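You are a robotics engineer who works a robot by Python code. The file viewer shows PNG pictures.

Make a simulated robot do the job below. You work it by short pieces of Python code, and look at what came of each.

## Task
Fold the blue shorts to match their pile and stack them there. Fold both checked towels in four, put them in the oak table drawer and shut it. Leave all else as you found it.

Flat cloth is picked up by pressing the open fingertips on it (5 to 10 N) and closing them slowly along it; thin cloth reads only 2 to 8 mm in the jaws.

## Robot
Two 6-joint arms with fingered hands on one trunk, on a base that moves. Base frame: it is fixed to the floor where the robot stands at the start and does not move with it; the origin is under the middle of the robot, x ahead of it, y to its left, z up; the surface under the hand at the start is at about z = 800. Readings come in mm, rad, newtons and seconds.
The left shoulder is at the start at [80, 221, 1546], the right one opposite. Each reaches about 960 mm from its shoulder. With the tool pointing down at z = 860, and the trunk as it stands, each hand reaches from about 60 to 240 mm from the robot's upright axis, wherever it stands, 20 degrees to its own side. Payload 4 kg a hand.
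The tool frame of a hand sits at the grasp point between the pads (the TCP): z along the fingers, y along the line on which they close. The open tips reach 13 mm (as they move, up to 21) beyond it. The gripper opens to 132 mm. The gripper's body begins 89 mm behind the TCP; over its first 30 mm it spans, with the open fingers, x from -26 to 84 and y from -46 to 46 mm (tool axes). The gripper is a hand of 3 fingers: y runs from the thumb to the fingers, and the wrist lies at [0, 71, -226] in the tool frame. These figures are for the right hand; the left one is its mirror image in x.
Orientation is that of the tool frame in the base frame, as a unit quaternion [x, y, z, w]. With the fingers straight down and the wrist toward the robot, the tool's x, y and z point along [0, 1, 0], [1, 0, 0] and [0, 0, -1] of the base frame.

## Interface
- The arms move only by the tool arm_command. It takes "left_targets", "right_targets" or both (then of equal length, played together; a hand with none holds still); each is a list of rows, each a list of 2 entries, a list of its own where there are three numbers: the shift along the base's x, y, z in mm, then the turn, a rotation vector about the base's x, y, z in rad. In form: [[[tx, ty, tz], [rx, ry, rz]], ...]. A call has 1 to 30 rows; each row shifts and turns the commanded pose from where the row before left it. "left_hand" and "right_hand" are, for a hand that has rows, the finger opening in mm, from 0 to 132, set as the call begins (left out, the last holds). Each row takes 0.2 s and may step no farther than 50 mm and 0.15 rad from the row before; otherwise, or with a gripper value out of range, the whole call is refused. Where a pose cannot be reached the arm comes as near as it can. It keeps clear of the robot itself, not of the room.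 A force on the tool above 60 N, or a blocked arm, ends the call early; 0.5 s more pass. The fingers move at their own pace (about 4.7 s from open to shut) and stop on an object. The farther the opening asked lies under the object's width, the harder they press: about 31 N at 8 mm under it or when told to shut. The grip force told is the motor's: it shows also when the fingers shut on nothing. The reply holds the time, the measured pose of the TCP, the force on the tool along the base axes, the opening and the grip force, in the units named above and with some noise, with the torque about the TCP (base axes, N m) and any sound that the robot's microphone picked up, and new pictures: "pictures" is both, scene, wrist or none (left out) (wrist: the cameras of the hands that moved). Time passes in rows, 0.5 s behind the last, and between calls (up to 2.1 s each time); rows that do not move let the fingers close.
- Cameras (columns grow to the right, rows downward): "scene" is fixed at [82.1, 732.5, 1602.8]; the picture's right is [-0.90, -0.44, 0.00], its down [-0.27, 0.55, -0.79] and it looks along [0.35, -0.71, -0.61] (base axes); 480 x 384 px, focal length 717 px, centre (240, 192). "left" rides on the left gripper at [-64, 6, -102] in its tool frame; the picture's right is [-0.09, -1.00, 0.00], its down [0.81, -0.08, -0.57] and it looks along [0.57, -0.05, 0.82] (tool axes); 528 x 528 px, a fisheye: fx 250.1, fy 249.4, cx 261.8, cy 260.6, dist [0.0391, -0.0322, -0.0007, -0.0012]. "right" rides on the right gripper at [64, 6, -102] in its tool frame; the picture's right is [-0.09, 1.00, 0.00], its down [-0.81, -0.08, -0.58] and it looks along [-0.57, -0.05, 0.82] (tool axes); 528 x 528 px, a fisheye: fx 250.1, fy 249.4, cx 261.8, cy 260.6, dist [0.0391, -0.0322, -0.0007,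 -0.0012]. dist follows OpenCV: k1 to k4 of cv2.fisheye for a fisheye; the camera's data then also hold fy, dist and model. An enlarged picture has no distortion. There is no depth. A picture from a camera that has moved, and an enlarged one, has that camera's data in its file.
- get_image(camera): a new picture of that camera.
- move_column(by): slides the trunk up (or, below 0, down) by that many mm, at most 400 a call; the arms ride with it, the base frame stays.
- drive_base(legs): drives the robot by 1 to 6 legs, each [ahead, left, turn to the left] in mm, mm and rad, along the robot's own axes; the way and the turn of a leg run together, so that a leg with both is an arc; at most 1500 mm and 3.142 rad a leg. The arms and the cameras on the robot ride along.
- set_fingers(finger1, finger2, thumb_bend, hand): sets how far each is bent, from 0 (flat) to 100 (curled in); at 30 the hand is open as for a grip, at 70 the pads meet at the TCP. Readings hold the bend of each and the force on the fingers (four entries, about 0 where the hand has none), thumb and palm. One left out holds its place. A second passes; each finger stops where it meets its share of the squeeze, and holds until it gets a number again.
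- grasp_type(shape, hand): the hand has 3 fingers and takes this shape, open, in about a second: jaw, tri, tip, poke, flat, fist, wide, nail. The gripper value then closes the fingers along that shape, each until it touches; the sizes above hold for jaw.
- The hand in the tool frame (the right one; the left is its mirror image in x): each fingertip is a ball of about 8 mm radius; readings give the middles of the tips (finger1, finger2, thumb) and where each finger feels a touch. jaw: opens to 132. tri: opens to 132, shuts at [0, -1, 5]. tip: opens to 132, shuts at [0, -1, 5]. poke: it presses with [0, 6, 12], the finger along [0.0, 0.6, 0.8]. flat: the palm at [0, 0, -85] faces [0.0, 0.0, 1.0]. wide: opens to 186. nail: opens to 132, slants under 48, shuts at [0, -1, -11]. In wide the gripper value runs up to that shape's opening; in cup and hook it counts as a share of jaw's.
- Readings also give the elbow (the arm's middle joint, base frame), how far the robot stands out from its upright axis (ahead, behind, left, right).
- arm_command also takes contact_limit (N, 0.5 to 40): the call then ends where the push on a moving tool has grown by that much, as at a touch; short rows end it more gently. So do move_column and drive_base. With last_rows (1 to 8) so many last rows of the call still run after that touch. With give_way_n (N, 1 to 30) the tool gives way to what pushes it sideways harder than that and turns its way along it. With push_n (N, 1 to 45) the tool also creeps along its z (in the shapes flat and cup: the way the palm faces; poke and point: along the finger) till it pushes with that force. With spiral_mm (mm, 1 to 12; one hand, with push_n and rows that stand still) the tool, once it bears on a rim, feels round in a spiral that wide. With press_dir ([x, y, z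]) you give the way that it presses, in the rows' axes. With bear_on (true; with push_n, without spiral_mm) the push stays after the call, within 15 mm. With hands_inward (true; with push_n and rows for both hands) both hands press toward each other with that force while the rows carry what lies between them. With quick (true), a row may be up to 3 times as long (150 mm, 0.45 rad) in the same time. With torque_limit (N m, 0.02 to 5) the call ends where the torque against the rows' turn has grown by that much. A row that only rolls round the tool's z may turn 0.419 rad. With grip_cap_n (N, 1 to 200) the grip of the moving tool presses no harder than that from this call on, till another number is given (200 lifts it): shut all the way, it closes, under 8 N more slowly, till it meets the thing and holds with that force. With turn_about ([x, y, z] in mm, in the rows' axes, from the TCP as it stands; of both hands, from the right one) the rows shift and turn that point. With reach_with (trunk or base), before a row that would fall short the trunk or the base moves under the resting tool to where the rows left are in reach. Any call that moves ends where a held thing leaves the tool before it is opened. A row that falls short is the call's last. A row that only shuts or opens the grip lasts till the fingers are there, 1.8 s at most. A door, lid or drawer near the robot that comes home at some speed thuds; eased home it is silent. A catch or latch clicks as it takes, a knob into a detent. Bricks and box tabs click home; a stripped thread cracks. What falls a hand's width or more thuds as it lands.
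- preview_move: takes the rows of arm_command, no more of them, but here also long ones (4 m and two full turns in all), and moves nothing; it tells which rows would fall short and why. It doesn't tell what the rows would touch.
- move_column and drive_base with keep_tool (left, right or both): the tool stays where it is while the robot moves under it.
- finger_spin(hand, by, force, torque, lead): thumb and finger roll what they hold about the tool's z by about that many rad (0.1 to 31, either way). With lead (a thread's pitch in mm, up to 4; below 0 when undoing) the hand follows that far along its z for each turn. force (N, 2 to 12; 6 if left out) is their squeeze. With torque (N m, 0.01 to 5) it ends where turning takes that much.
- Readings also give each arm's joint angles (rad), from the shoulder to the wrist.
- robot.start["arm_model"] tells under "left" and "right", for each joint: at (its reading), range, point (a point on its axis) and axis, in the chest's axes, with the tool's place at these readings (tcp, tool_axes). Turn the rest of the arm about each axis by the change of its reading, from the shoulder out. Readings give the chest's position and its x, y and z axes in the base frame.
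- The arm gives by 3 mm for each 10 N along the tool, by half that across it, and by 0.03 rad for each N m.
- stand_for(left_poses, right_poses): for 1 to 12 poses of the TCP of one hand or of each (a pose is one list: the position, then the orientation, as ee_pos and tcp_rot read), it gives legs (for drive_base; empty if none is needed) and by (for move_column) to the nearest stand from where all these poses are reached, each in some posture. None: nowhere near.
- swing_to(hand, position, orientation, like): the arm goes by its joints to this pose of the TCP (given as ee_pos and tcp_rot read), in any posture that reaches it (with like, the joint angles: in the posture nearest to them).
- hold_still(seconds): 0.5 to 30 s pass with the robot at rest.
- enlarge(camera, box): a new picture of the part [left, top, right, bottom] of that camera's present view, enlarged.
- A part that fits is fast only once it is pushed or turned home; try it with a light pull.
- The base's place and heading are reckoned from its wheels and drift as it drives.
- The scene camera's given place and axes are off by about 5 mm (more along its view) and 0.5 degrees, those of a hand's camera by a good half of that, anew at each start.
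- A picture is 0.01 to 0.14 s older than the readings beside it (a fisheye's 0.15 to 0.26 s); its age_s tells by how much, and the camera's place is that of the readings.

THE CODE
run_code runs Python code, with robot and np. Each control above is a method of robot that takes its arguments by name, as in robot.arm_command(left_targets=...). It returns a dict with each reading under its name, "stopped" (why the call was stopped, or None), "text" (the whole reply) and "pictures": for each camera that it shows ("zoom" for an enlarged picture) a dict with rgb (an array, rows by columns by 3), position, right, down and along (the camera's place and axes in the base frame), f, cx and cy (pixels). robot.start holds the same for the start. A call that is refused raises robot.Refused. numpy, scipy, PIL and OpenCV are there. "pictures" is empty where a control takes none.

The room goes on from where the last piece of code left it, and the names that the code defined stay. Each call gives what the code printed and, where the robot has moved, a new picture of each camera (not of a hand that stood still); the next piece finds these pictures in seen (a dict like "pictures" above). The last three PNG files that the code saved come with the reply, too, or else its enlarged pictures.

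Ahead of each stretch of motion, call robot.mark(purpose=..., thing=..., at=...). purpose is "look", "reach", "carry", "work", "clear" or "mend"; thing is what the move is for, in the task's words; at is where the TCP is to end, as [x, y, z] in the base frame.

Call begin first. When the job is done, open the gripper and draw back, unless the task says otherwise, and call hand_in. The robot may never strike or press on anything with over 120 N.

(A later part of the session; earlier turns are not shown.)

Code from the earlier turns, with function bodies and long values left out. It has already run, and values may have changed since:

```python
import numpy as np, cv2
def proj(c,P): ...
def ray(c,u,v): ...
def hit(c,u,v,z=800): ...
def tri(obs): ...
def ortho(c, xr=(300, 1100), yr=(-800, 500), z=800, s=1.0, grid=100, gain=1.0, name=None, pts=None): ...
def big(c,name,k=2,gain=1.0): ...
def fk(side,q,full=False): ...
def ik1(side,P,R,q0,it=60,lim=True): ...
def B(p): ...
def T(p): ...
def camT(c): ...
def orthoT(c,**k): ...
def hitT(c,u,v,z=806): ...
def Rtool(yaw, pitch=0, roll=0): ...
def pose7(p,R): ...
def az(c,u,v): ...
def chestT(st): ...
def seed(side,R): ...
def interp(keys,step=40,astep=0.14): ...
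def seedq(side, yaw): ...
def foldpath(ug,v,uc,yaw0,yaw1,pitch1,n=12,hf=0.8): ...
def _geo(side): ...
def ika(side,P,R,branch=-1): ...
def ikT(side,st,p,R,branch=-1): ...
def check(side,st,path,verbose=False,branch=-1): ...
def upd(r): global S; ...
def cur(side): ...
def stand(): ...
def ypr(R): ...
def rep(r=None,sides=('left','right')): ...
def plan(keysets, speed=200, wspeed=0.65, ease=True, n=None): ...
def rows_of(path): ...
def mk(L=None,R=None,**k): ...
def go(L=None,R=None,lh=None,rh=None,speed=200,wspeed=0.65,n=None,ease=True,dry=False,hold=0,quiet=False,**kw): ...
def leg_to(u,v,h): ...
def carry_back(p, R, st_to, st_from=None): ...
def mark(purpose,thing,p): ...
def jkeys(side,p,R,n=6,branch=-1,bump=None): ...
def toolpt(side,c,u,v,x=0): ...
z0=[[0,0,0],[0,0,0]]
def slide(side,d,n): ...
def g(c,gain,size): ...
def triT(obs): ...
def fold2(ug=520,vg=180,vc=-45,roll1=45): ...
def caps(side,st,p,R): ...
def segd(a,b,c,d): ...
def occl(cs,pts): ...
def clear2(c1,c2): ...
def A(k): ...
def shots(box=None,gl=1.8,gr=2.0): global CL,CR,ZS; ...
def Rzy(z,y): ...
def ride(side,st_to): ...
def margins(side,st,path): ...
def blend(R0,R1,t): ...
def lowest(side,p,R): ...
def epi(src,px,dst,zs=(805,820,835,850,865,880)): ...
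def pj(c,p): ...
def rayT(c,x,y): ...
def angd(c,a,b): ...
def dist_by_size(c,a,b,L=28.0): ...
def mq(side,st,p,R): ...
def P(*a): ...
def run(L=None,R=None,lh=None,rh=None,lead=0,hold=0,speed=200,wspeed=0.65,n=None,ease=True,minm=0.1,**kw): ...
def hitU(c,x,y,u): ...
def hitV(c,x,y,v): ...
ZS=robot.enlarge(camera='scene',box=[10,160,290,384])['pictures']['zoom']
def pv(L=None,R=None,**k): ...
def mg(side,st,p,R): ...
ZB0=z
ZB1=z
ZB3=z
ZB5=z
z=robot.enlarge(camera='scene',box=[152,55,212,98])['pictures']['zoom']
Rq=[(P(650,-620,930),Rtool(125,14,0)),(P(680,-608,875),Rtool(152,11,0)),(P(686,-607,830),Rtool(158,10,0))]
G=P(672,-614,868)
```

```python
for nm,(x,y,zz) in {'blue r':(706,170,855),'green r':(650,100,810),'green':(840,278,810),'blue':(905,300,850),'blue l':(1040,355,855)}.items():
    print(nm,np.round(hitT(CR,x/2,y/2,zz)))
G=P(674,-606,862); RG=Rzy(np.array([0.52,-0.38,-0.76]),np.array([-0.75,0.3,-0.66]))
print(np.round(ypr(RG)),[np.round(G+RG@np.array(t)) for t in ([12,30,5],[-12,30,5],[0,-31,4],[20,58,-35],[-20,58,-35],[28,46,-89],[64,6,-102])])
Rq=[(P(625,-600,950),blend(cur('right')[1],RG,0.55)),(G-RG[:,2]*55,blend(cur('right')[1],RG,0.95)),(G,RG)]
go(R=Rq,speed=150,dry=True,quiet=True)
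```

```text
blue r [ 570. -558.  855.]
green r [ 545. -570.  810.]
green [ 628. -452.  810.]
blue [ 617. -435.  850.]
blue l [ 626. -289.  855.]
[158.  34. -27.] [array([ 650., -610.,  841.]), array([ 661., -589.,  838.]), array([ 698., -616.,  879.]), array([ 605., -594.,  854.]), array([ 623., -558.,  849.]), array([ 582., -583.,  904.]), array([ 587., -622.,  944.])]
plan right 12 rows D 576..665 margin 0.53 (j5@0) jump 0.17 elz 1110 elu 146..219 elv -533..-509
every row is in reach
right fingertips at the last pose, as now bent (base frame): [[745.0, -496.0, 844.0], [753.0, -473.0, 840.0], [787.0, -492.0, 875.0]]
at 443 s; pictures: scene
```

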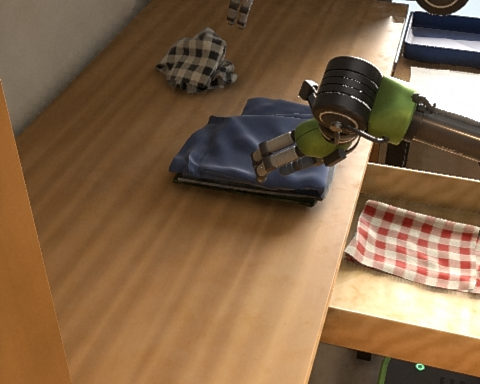

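```python
mark('reach','black checked towel',G)
r=run(R=Rq,rh=42,speed=150)
shots(box=[152,18,272,114],gl=2.0,gr=2.4)
```

```text
plan right 12 D 576..665 margin 0.53 (j5@0) jump 0.17 elz 1110 elu 146..219 elv -533..-509
  | right joints allow a turn about the tool's z of: [5.411, -0.349]
right [ 674.1 -606.2  862.2] [158.4  34.4 -26.4] F [0.2 0.2 0.2] gap 40.8 grip 0.0 ff [0.1, 0.1, 0.0, 0.0, 0.1, 0.1] q [-0.04  0.26  1.02 -1.7  -0.54 -1.44]
stand [ -31.2 -298.3    0.6 1474.7] t 446.4
at 446 s; pictures: scene, right, a.png, b.png, c.png
```

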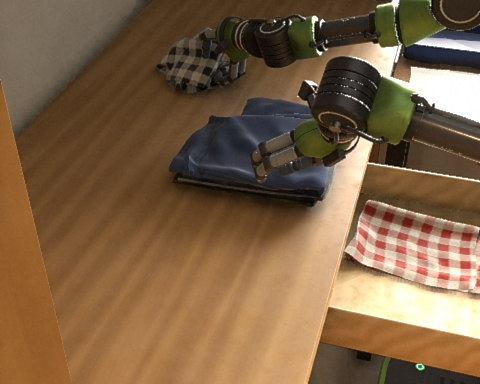

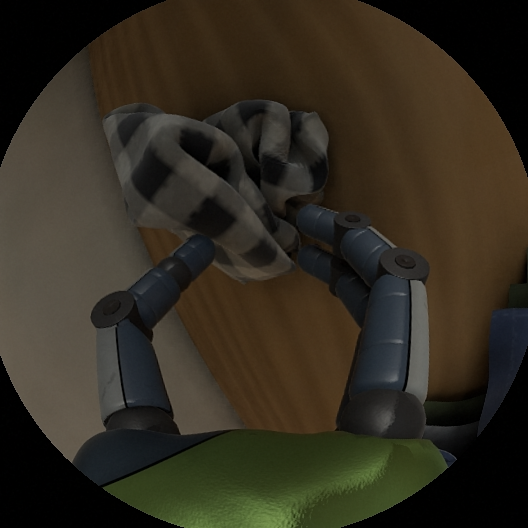

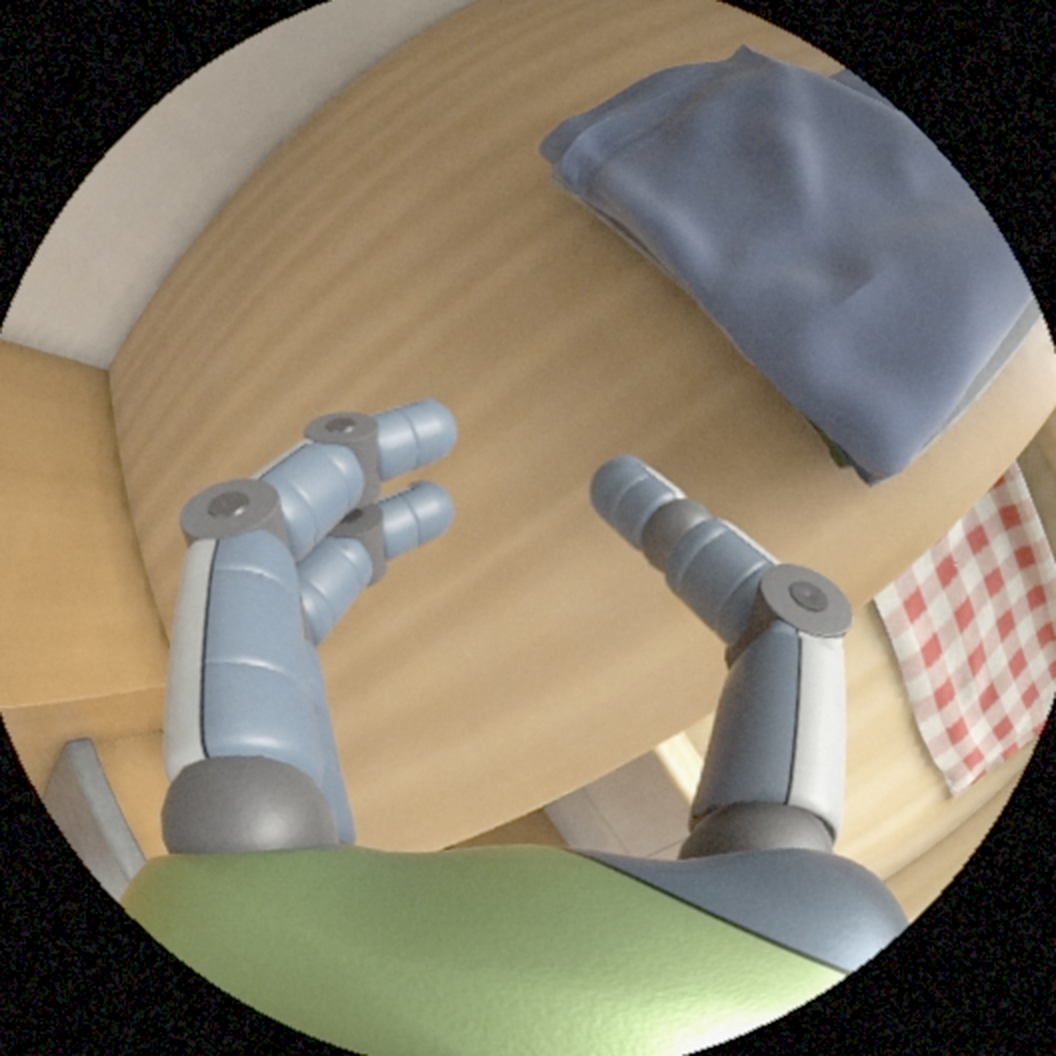

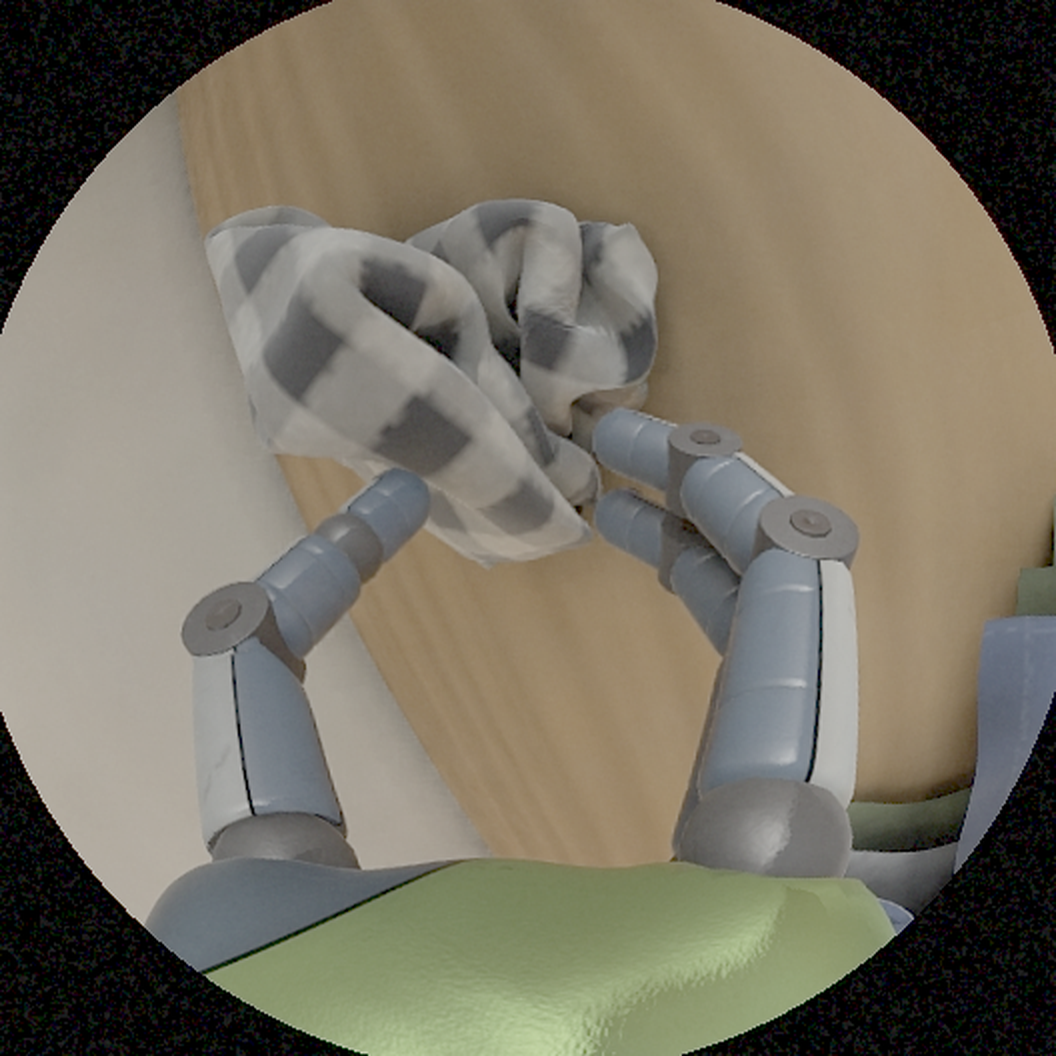

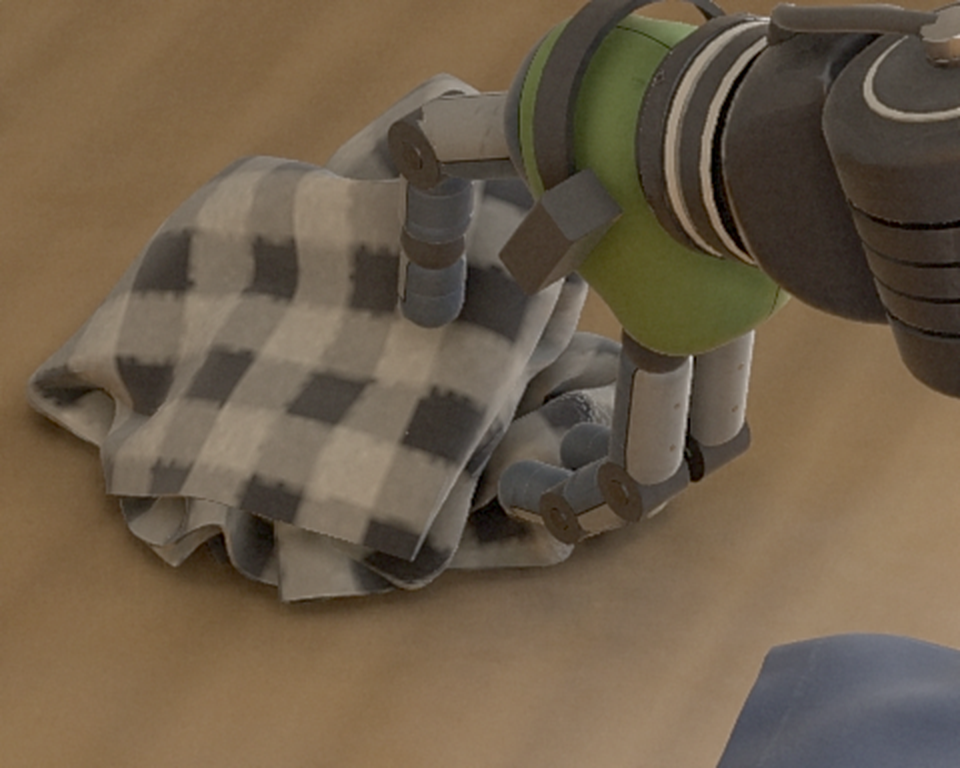

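```python
p,R=cur('right')
for nm,a,b in [('sq1',(805,540),(522,508)),('sq2',(625,630),(420,435)),('A',(912,442),(592,538)),('fold2',(860,420),(598,480))]:
    q,e=triT([(ZB1,a[0]/2,a[1]/2),(CR,b[0]/2,b[1]/2)]); print(nm,np.round(q),e,'tool',np.round(R.T@(q-p)))
```

```text
sq1 [ 678. -603.  860.] [0.6 0.6] tool [-5. -1.  3.]
sq2 [ 677. -630.  880.] [1.5 1.5] tool [ 22. -21.  -3.]
A [ 674. -586.  843.] [0.3 0.3] tool [-20.  17.   7.]
fold2 [ 701. -590.  797.] [3.1 3.1] tool [-35.  27.  57.]
at 446 s; pictures: none, as the robot has not moved
```

```python
p,R=cur('right')
d=B(p+R[:,2]*4)-B(p)
row=[list(map(float,d)),[0,0,0]]
r=robot.arm_command(right_targets=[row]*3+[z0]*5,right_hand=0); upd(r); rep(r,('right',))
shots(box=[152,18,272,114],gl=2.0,gr=2.4)
Rq=[(P(690,-625,950),Rtool(158,34,-20)),(P(700,-620,1100),Rtool(155,36,-10)),(P(705,-570,1270),Rtool(150,42,0)),(P(705,-470,1400),Rtool(145,48,10))]
go(R=Rq,speed=220,dry=True,quiet=True)
```

```text
| right joints allow a turn about the tool's z of: [5.411, -0.524]
right [ 680.8 -610.9  852.8] [158.4  34.4 -26.4] F [ 0.1  0.4 -0.3] gap 0.0 grip 30.5 ff [0.1, 0.0, 0.1, 0.0, 0.1, 0.0] q [-0.03  0.3   0.94 -1.78 -0.54 -1.35]
stand [ -31.2 -298.3    0.6 1474.7] t 448.5
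plan right 15 rows D 453..676 margin 0.28 (j6@7) jump 0.46 elz 1116 elu 167..323 elv -534..-476
every row is in reach
right fingertips at the last pose, as now bent (base frame): [[771.0, -353.0, 1387.0], [778.0, -335.0, 1401.0], [780.0, -350.0, 1401.0]]
at 449 s; pictures: scene, right, a.png, b.png, c.png
```

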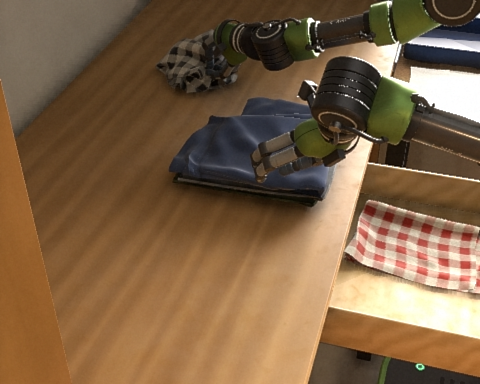

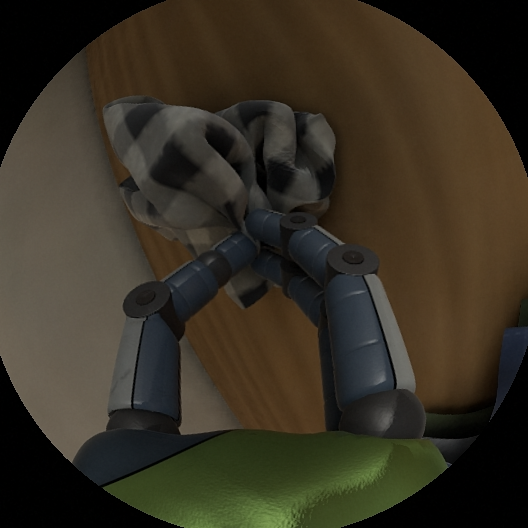

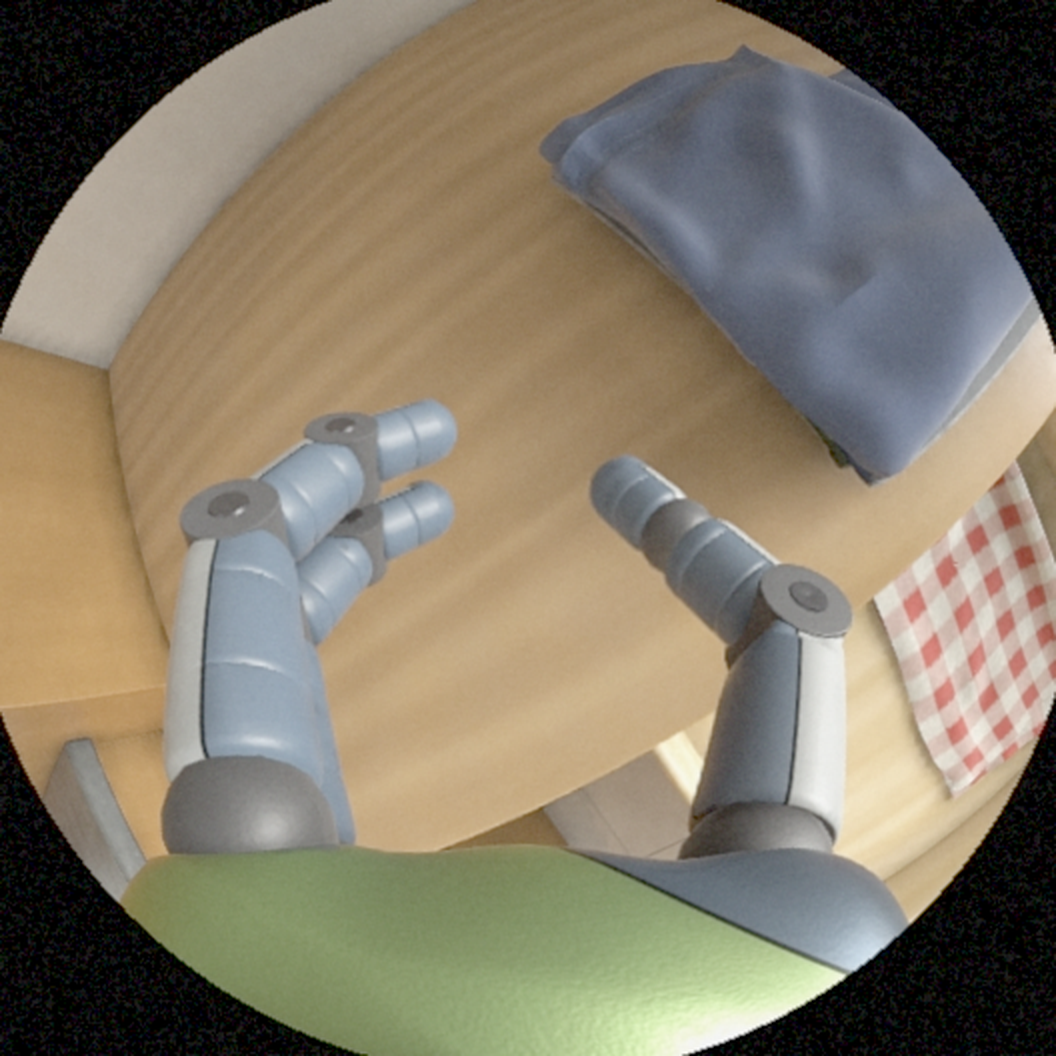

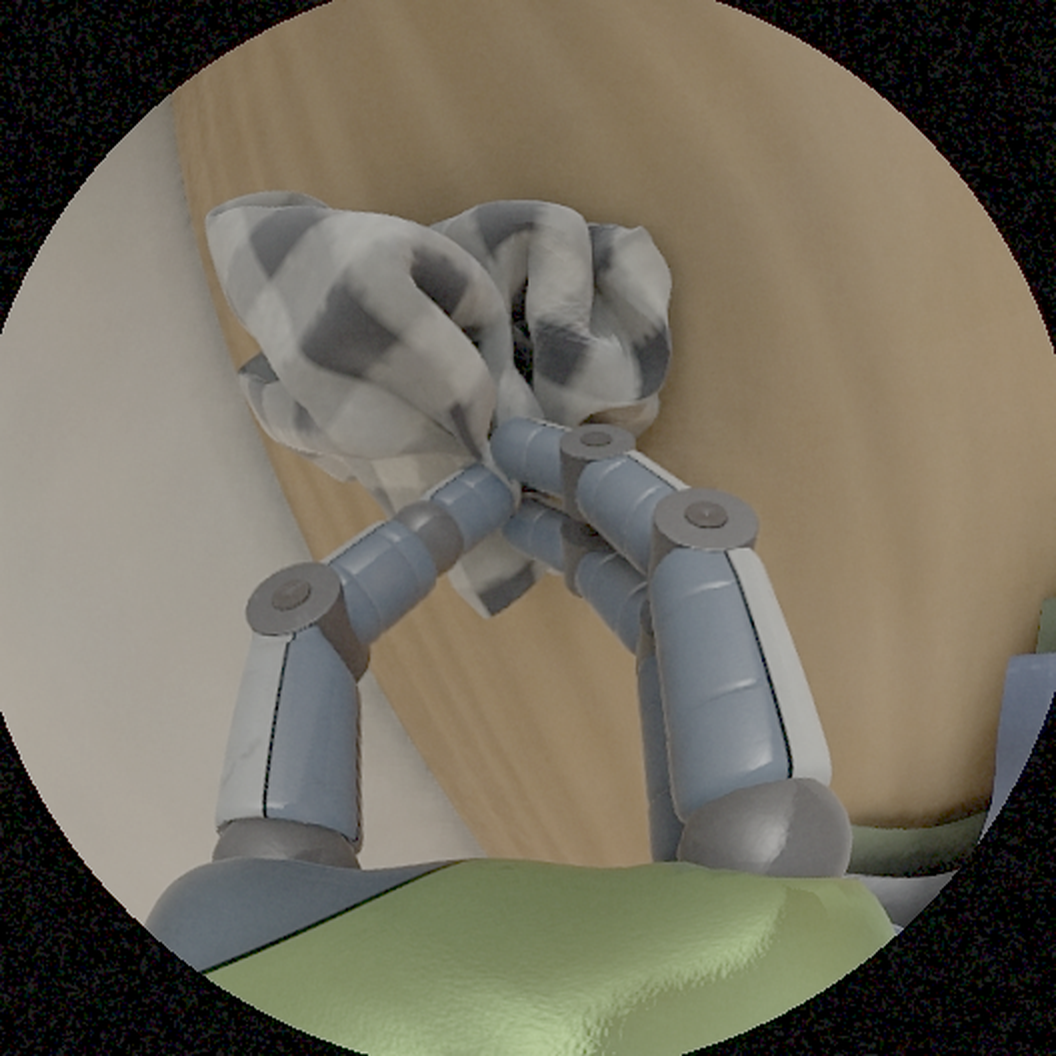

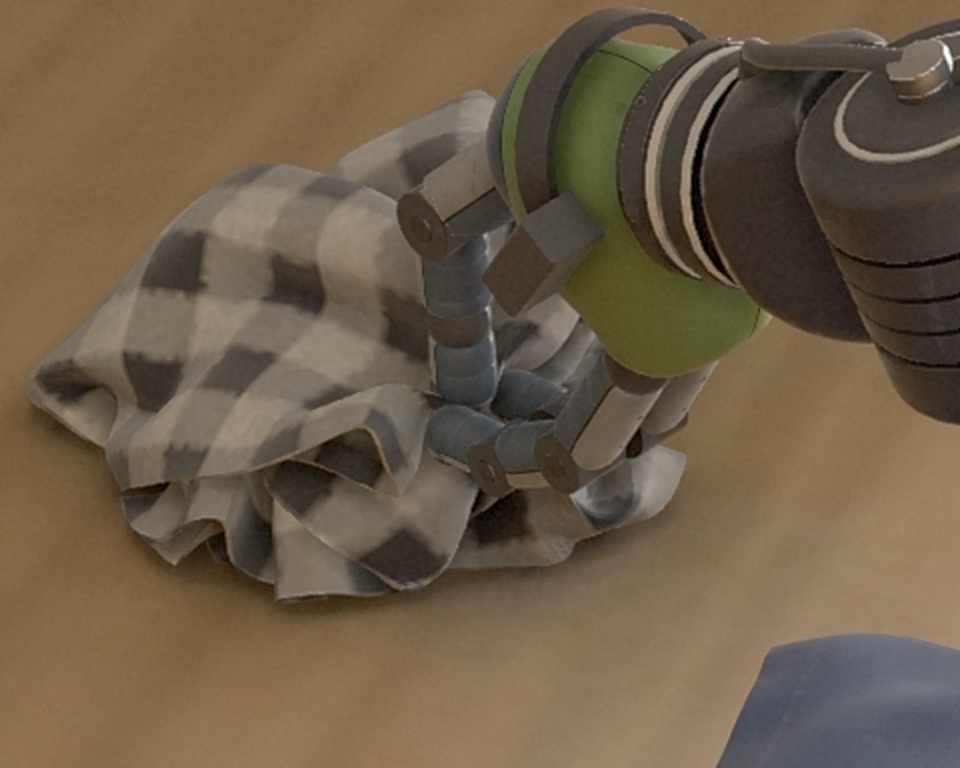

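```python
Rq=[(P(692,-625,950),Rtool(150,34,-22)),(P(702,-620,1100),Rtool(138,36,-12)),(P(708,-575,1270),Rtool(130,42,0)),(P(710,-470,1400),Rtool(126,48,10))]
print(pv(None,Rq,speed=200))
mark('carry','black checked towel',Rq[-1][0])
r=run(R=Rq,speed=200,hold=2)
shots(gl=2.0,gr=2.4)
```

```text
['every row is in reach']
plan right 16 D 470..676 margin 0.46 (j5@16) jump 0.28 elz 1118 elu 173..336 elv -527..-467
  | right joints allow a turn about the tool's z of: [0.698, -0.873]
right [ 709.5 -470.5 1399.6] [114.1  48.4  10. ] F [-0.2  0.2  1.5] gap 0.0 grip 30.9 ff [0.0, 0.0, 0.1, 0.0, 0.0, 0.0] q [-0.18  0.78  1.93 -0.66 -1.56 -2.04]
stand [ -31.2 -298.3    0.6 1474.7] t 453.4
at 454 s; pictures: scene, right, a.png, b.png, c.png
```

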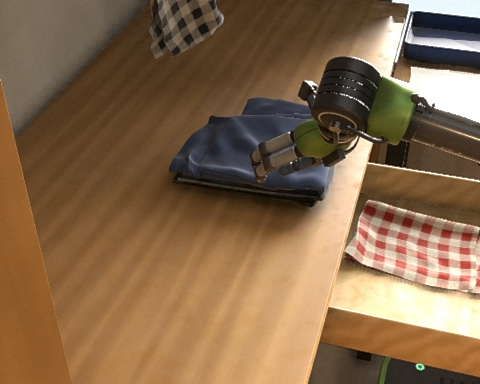

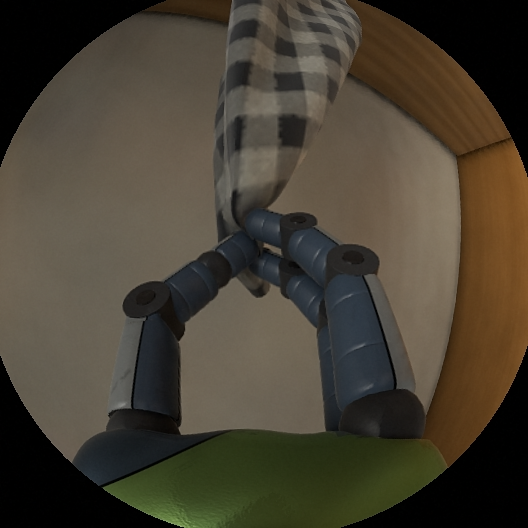

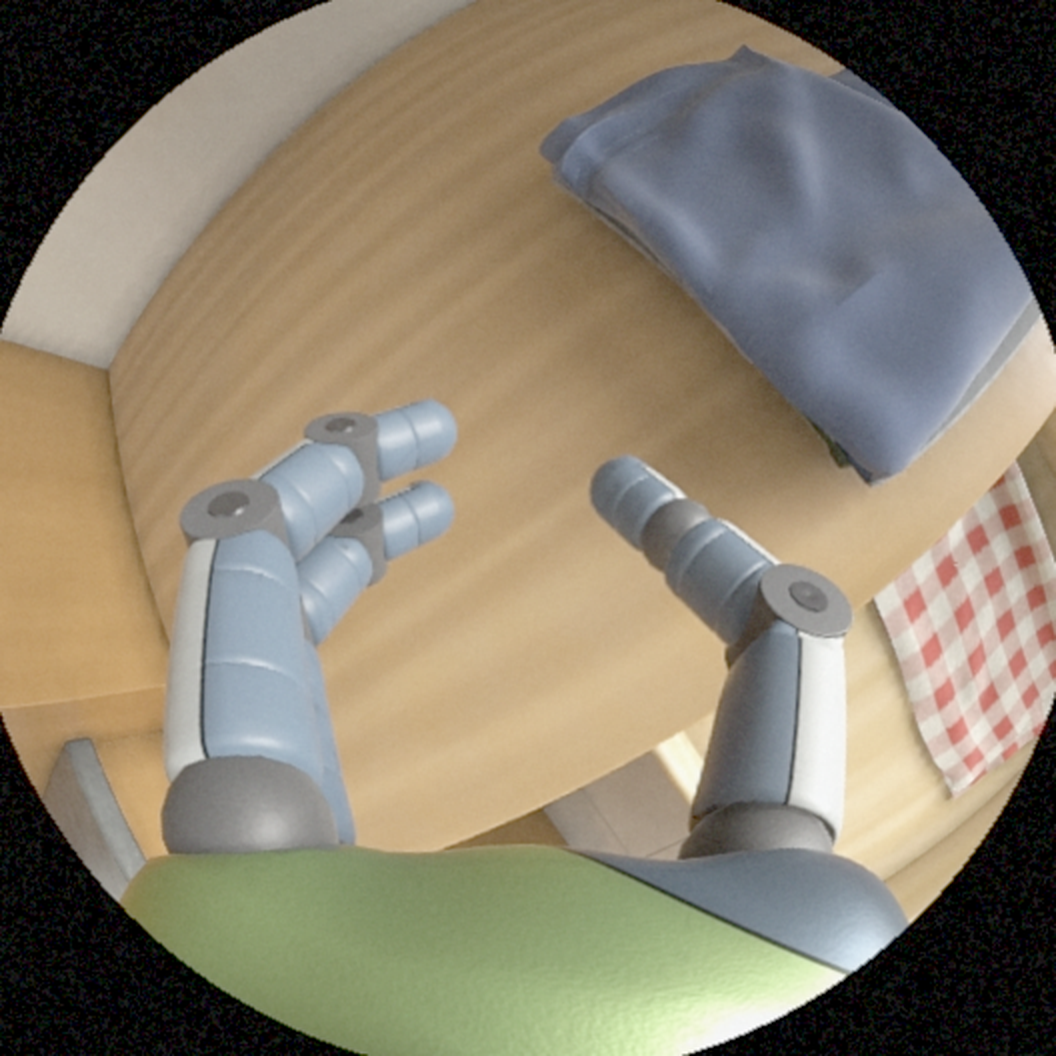

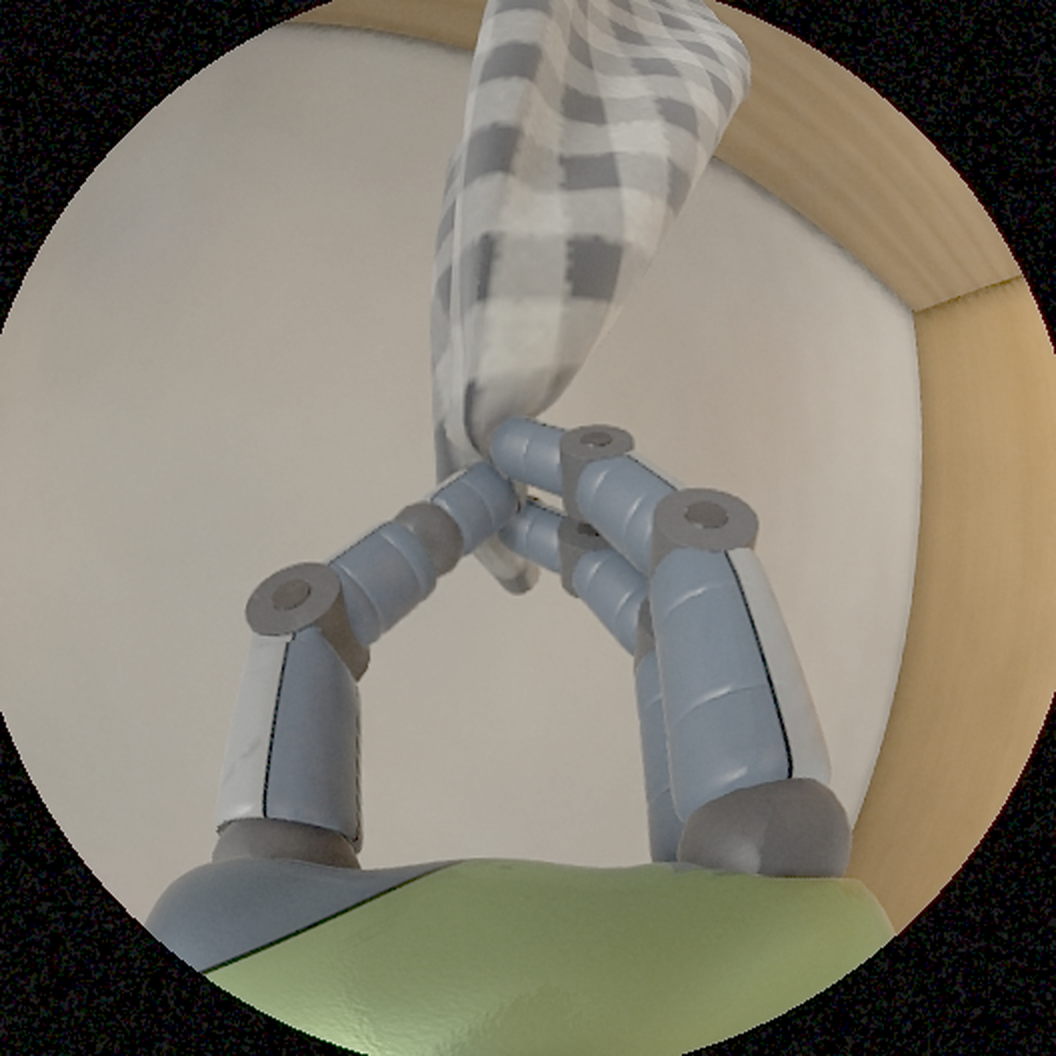

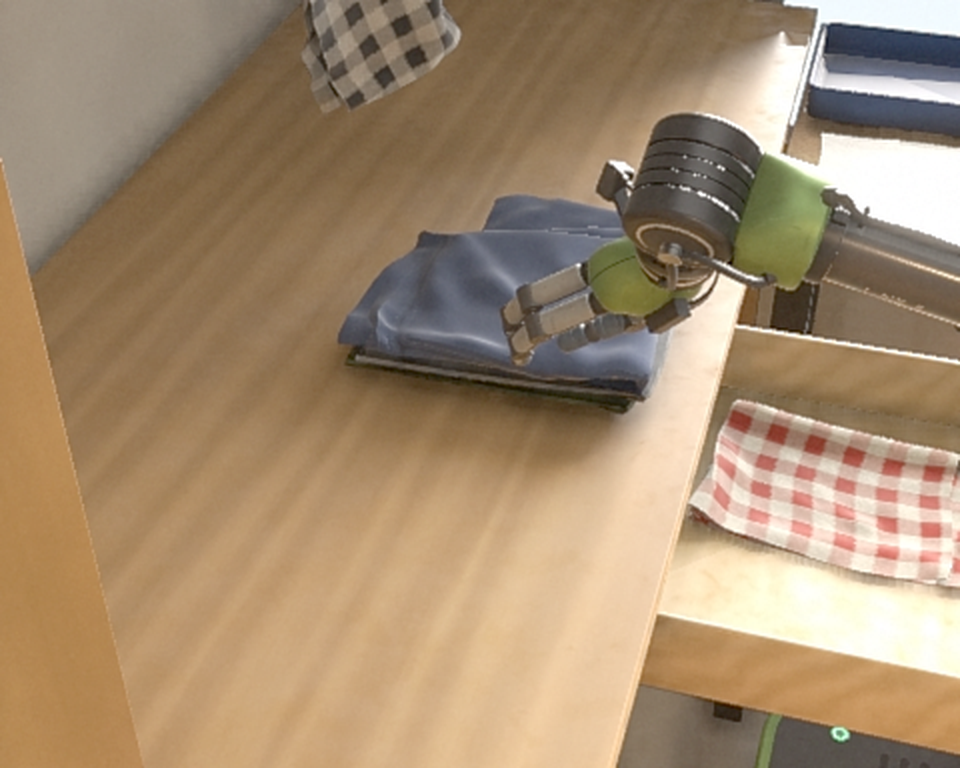

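```python
print(np.round(hitV(ZS,325,112,-470)),np.round(hitV(ZS,460,35,-470)))
mark('carry','black checked towel',P(710,-272,1400))
r=robot.drive_base(legs=[leg_to(-31,-100,0)]); upd(r); print(r['stopped']); rep(r,('left','right'))
shots(box=[40,0,240,160],gl=2.0,gr=2.4)
```

```text
[ 717. -470.  958.] [ 577. -470. 1056.]
None
left [413.1  50.3 959.8] [ 51.7  42.5 -10.3] F [-1.   0.8  0.2] gap 34.3 grip 0.1 ff [0.1, 0.0, 0.0, 0.0, 0.0, 0.1] q [ 0.06 -0.35  2.16  0.61 -1.65  0.59]
right [ 709.  -279.7 1399.4] [113.6  48.5   9.4] F [-0.4 -0.7  1.1] gap 0.0 grip 30.8 ff [0.1, 0.0, 0.0, 0.1, 0.0, 0.0] q [-0.18  0.78  1.93 -0.66 -1.56 -2.04]
stand [ -27.2 -100.2   -0.2 1474.7] t 457.4
at 459 s; pictures: scene, right, left, a.png, b.png, c.png
```

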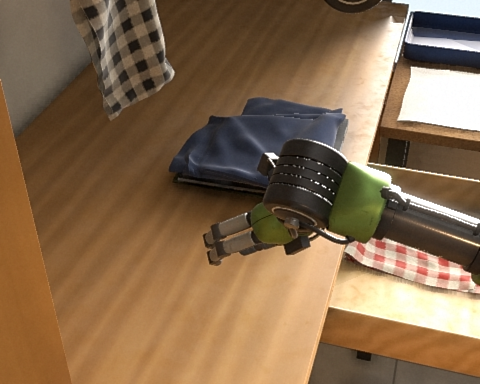

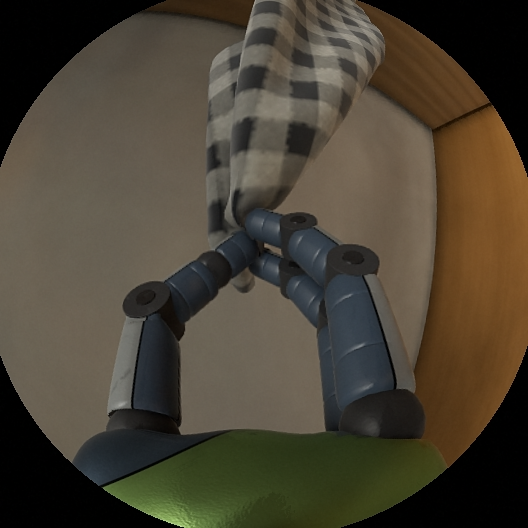

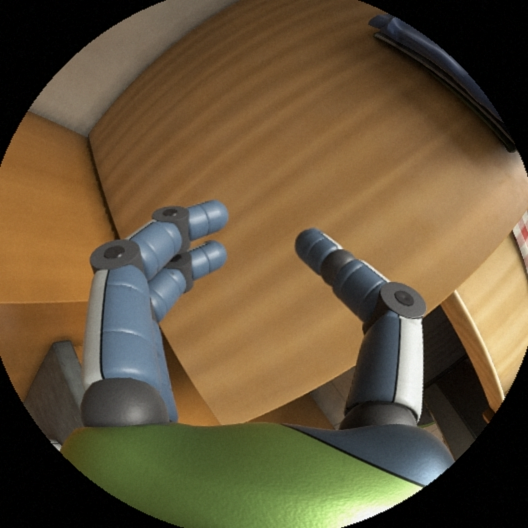

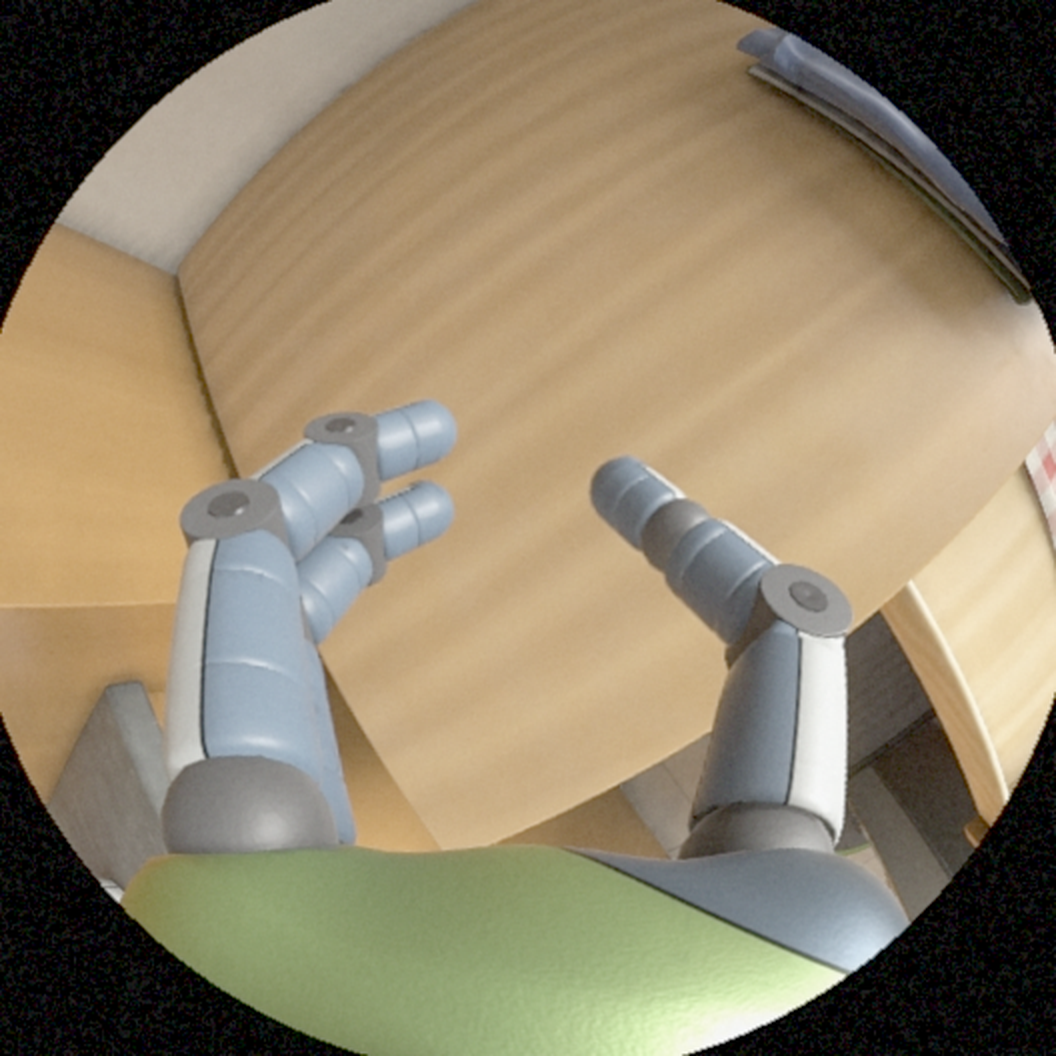

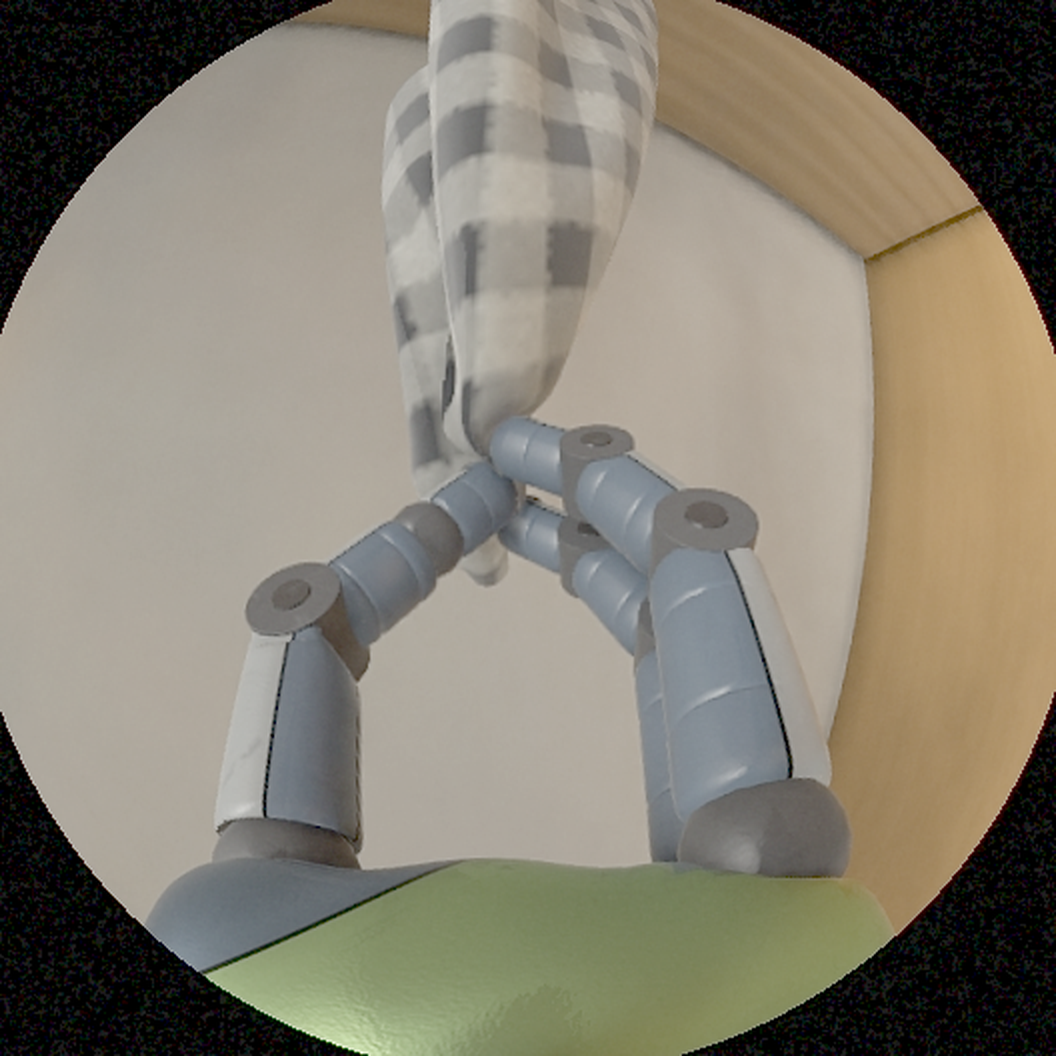

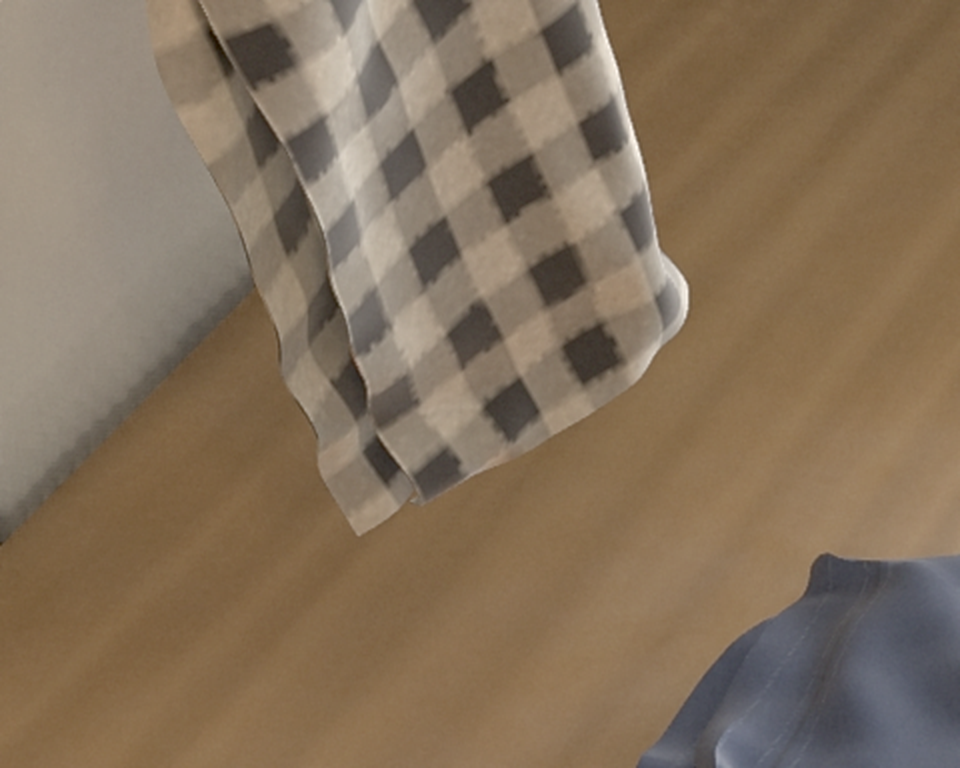

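```python
for nm,(x,y) in {'cornerFar':(360,535),'cornerNear':(420,503),'fold':(640,375),'pleat':(688,305)}.items():
    print(nm,[np.round(hitV(ZS,x,y,v)) for v in (-320,-280,-240)])
z=robot.enlarge(camera='right',box=[160,0,380,310])['pictures']['zoom']; ZB7=z
big(z,'a.png',2,2.6)
z=robot.enlarge(camera='scene',box=[65,0,195,125])['pictures']['zoom']; ZB8=z
big(z,'b.png',2,1.8)
z=robot.enlarge(camera='right',box=[195,150,315,305])['pictures']['zoom']; ZB9=z
big(z,'c.png',2,2.6)
```

```text
cornerFar [array([ 755., -320.,  912.]), array([ 733., -280.,  939.]), array([ 712., -240.,  966.])]
cornerNear [array([ 727., -320.,  931.]), array([ 707., -280.,  957.]), array([ 687., -240.,  983.])]
fold [array([ 634., -320., 1000.]), array([ 617., -280., 1024.]), array([ 600., -240., 1047.])]
pleat [array([ 614., -320., 1032.]), array([ 598., -280., 1054.]), array([ 582., -240., 1076.])]
at 462 s; pictures: a.png, b.png, c.png
```

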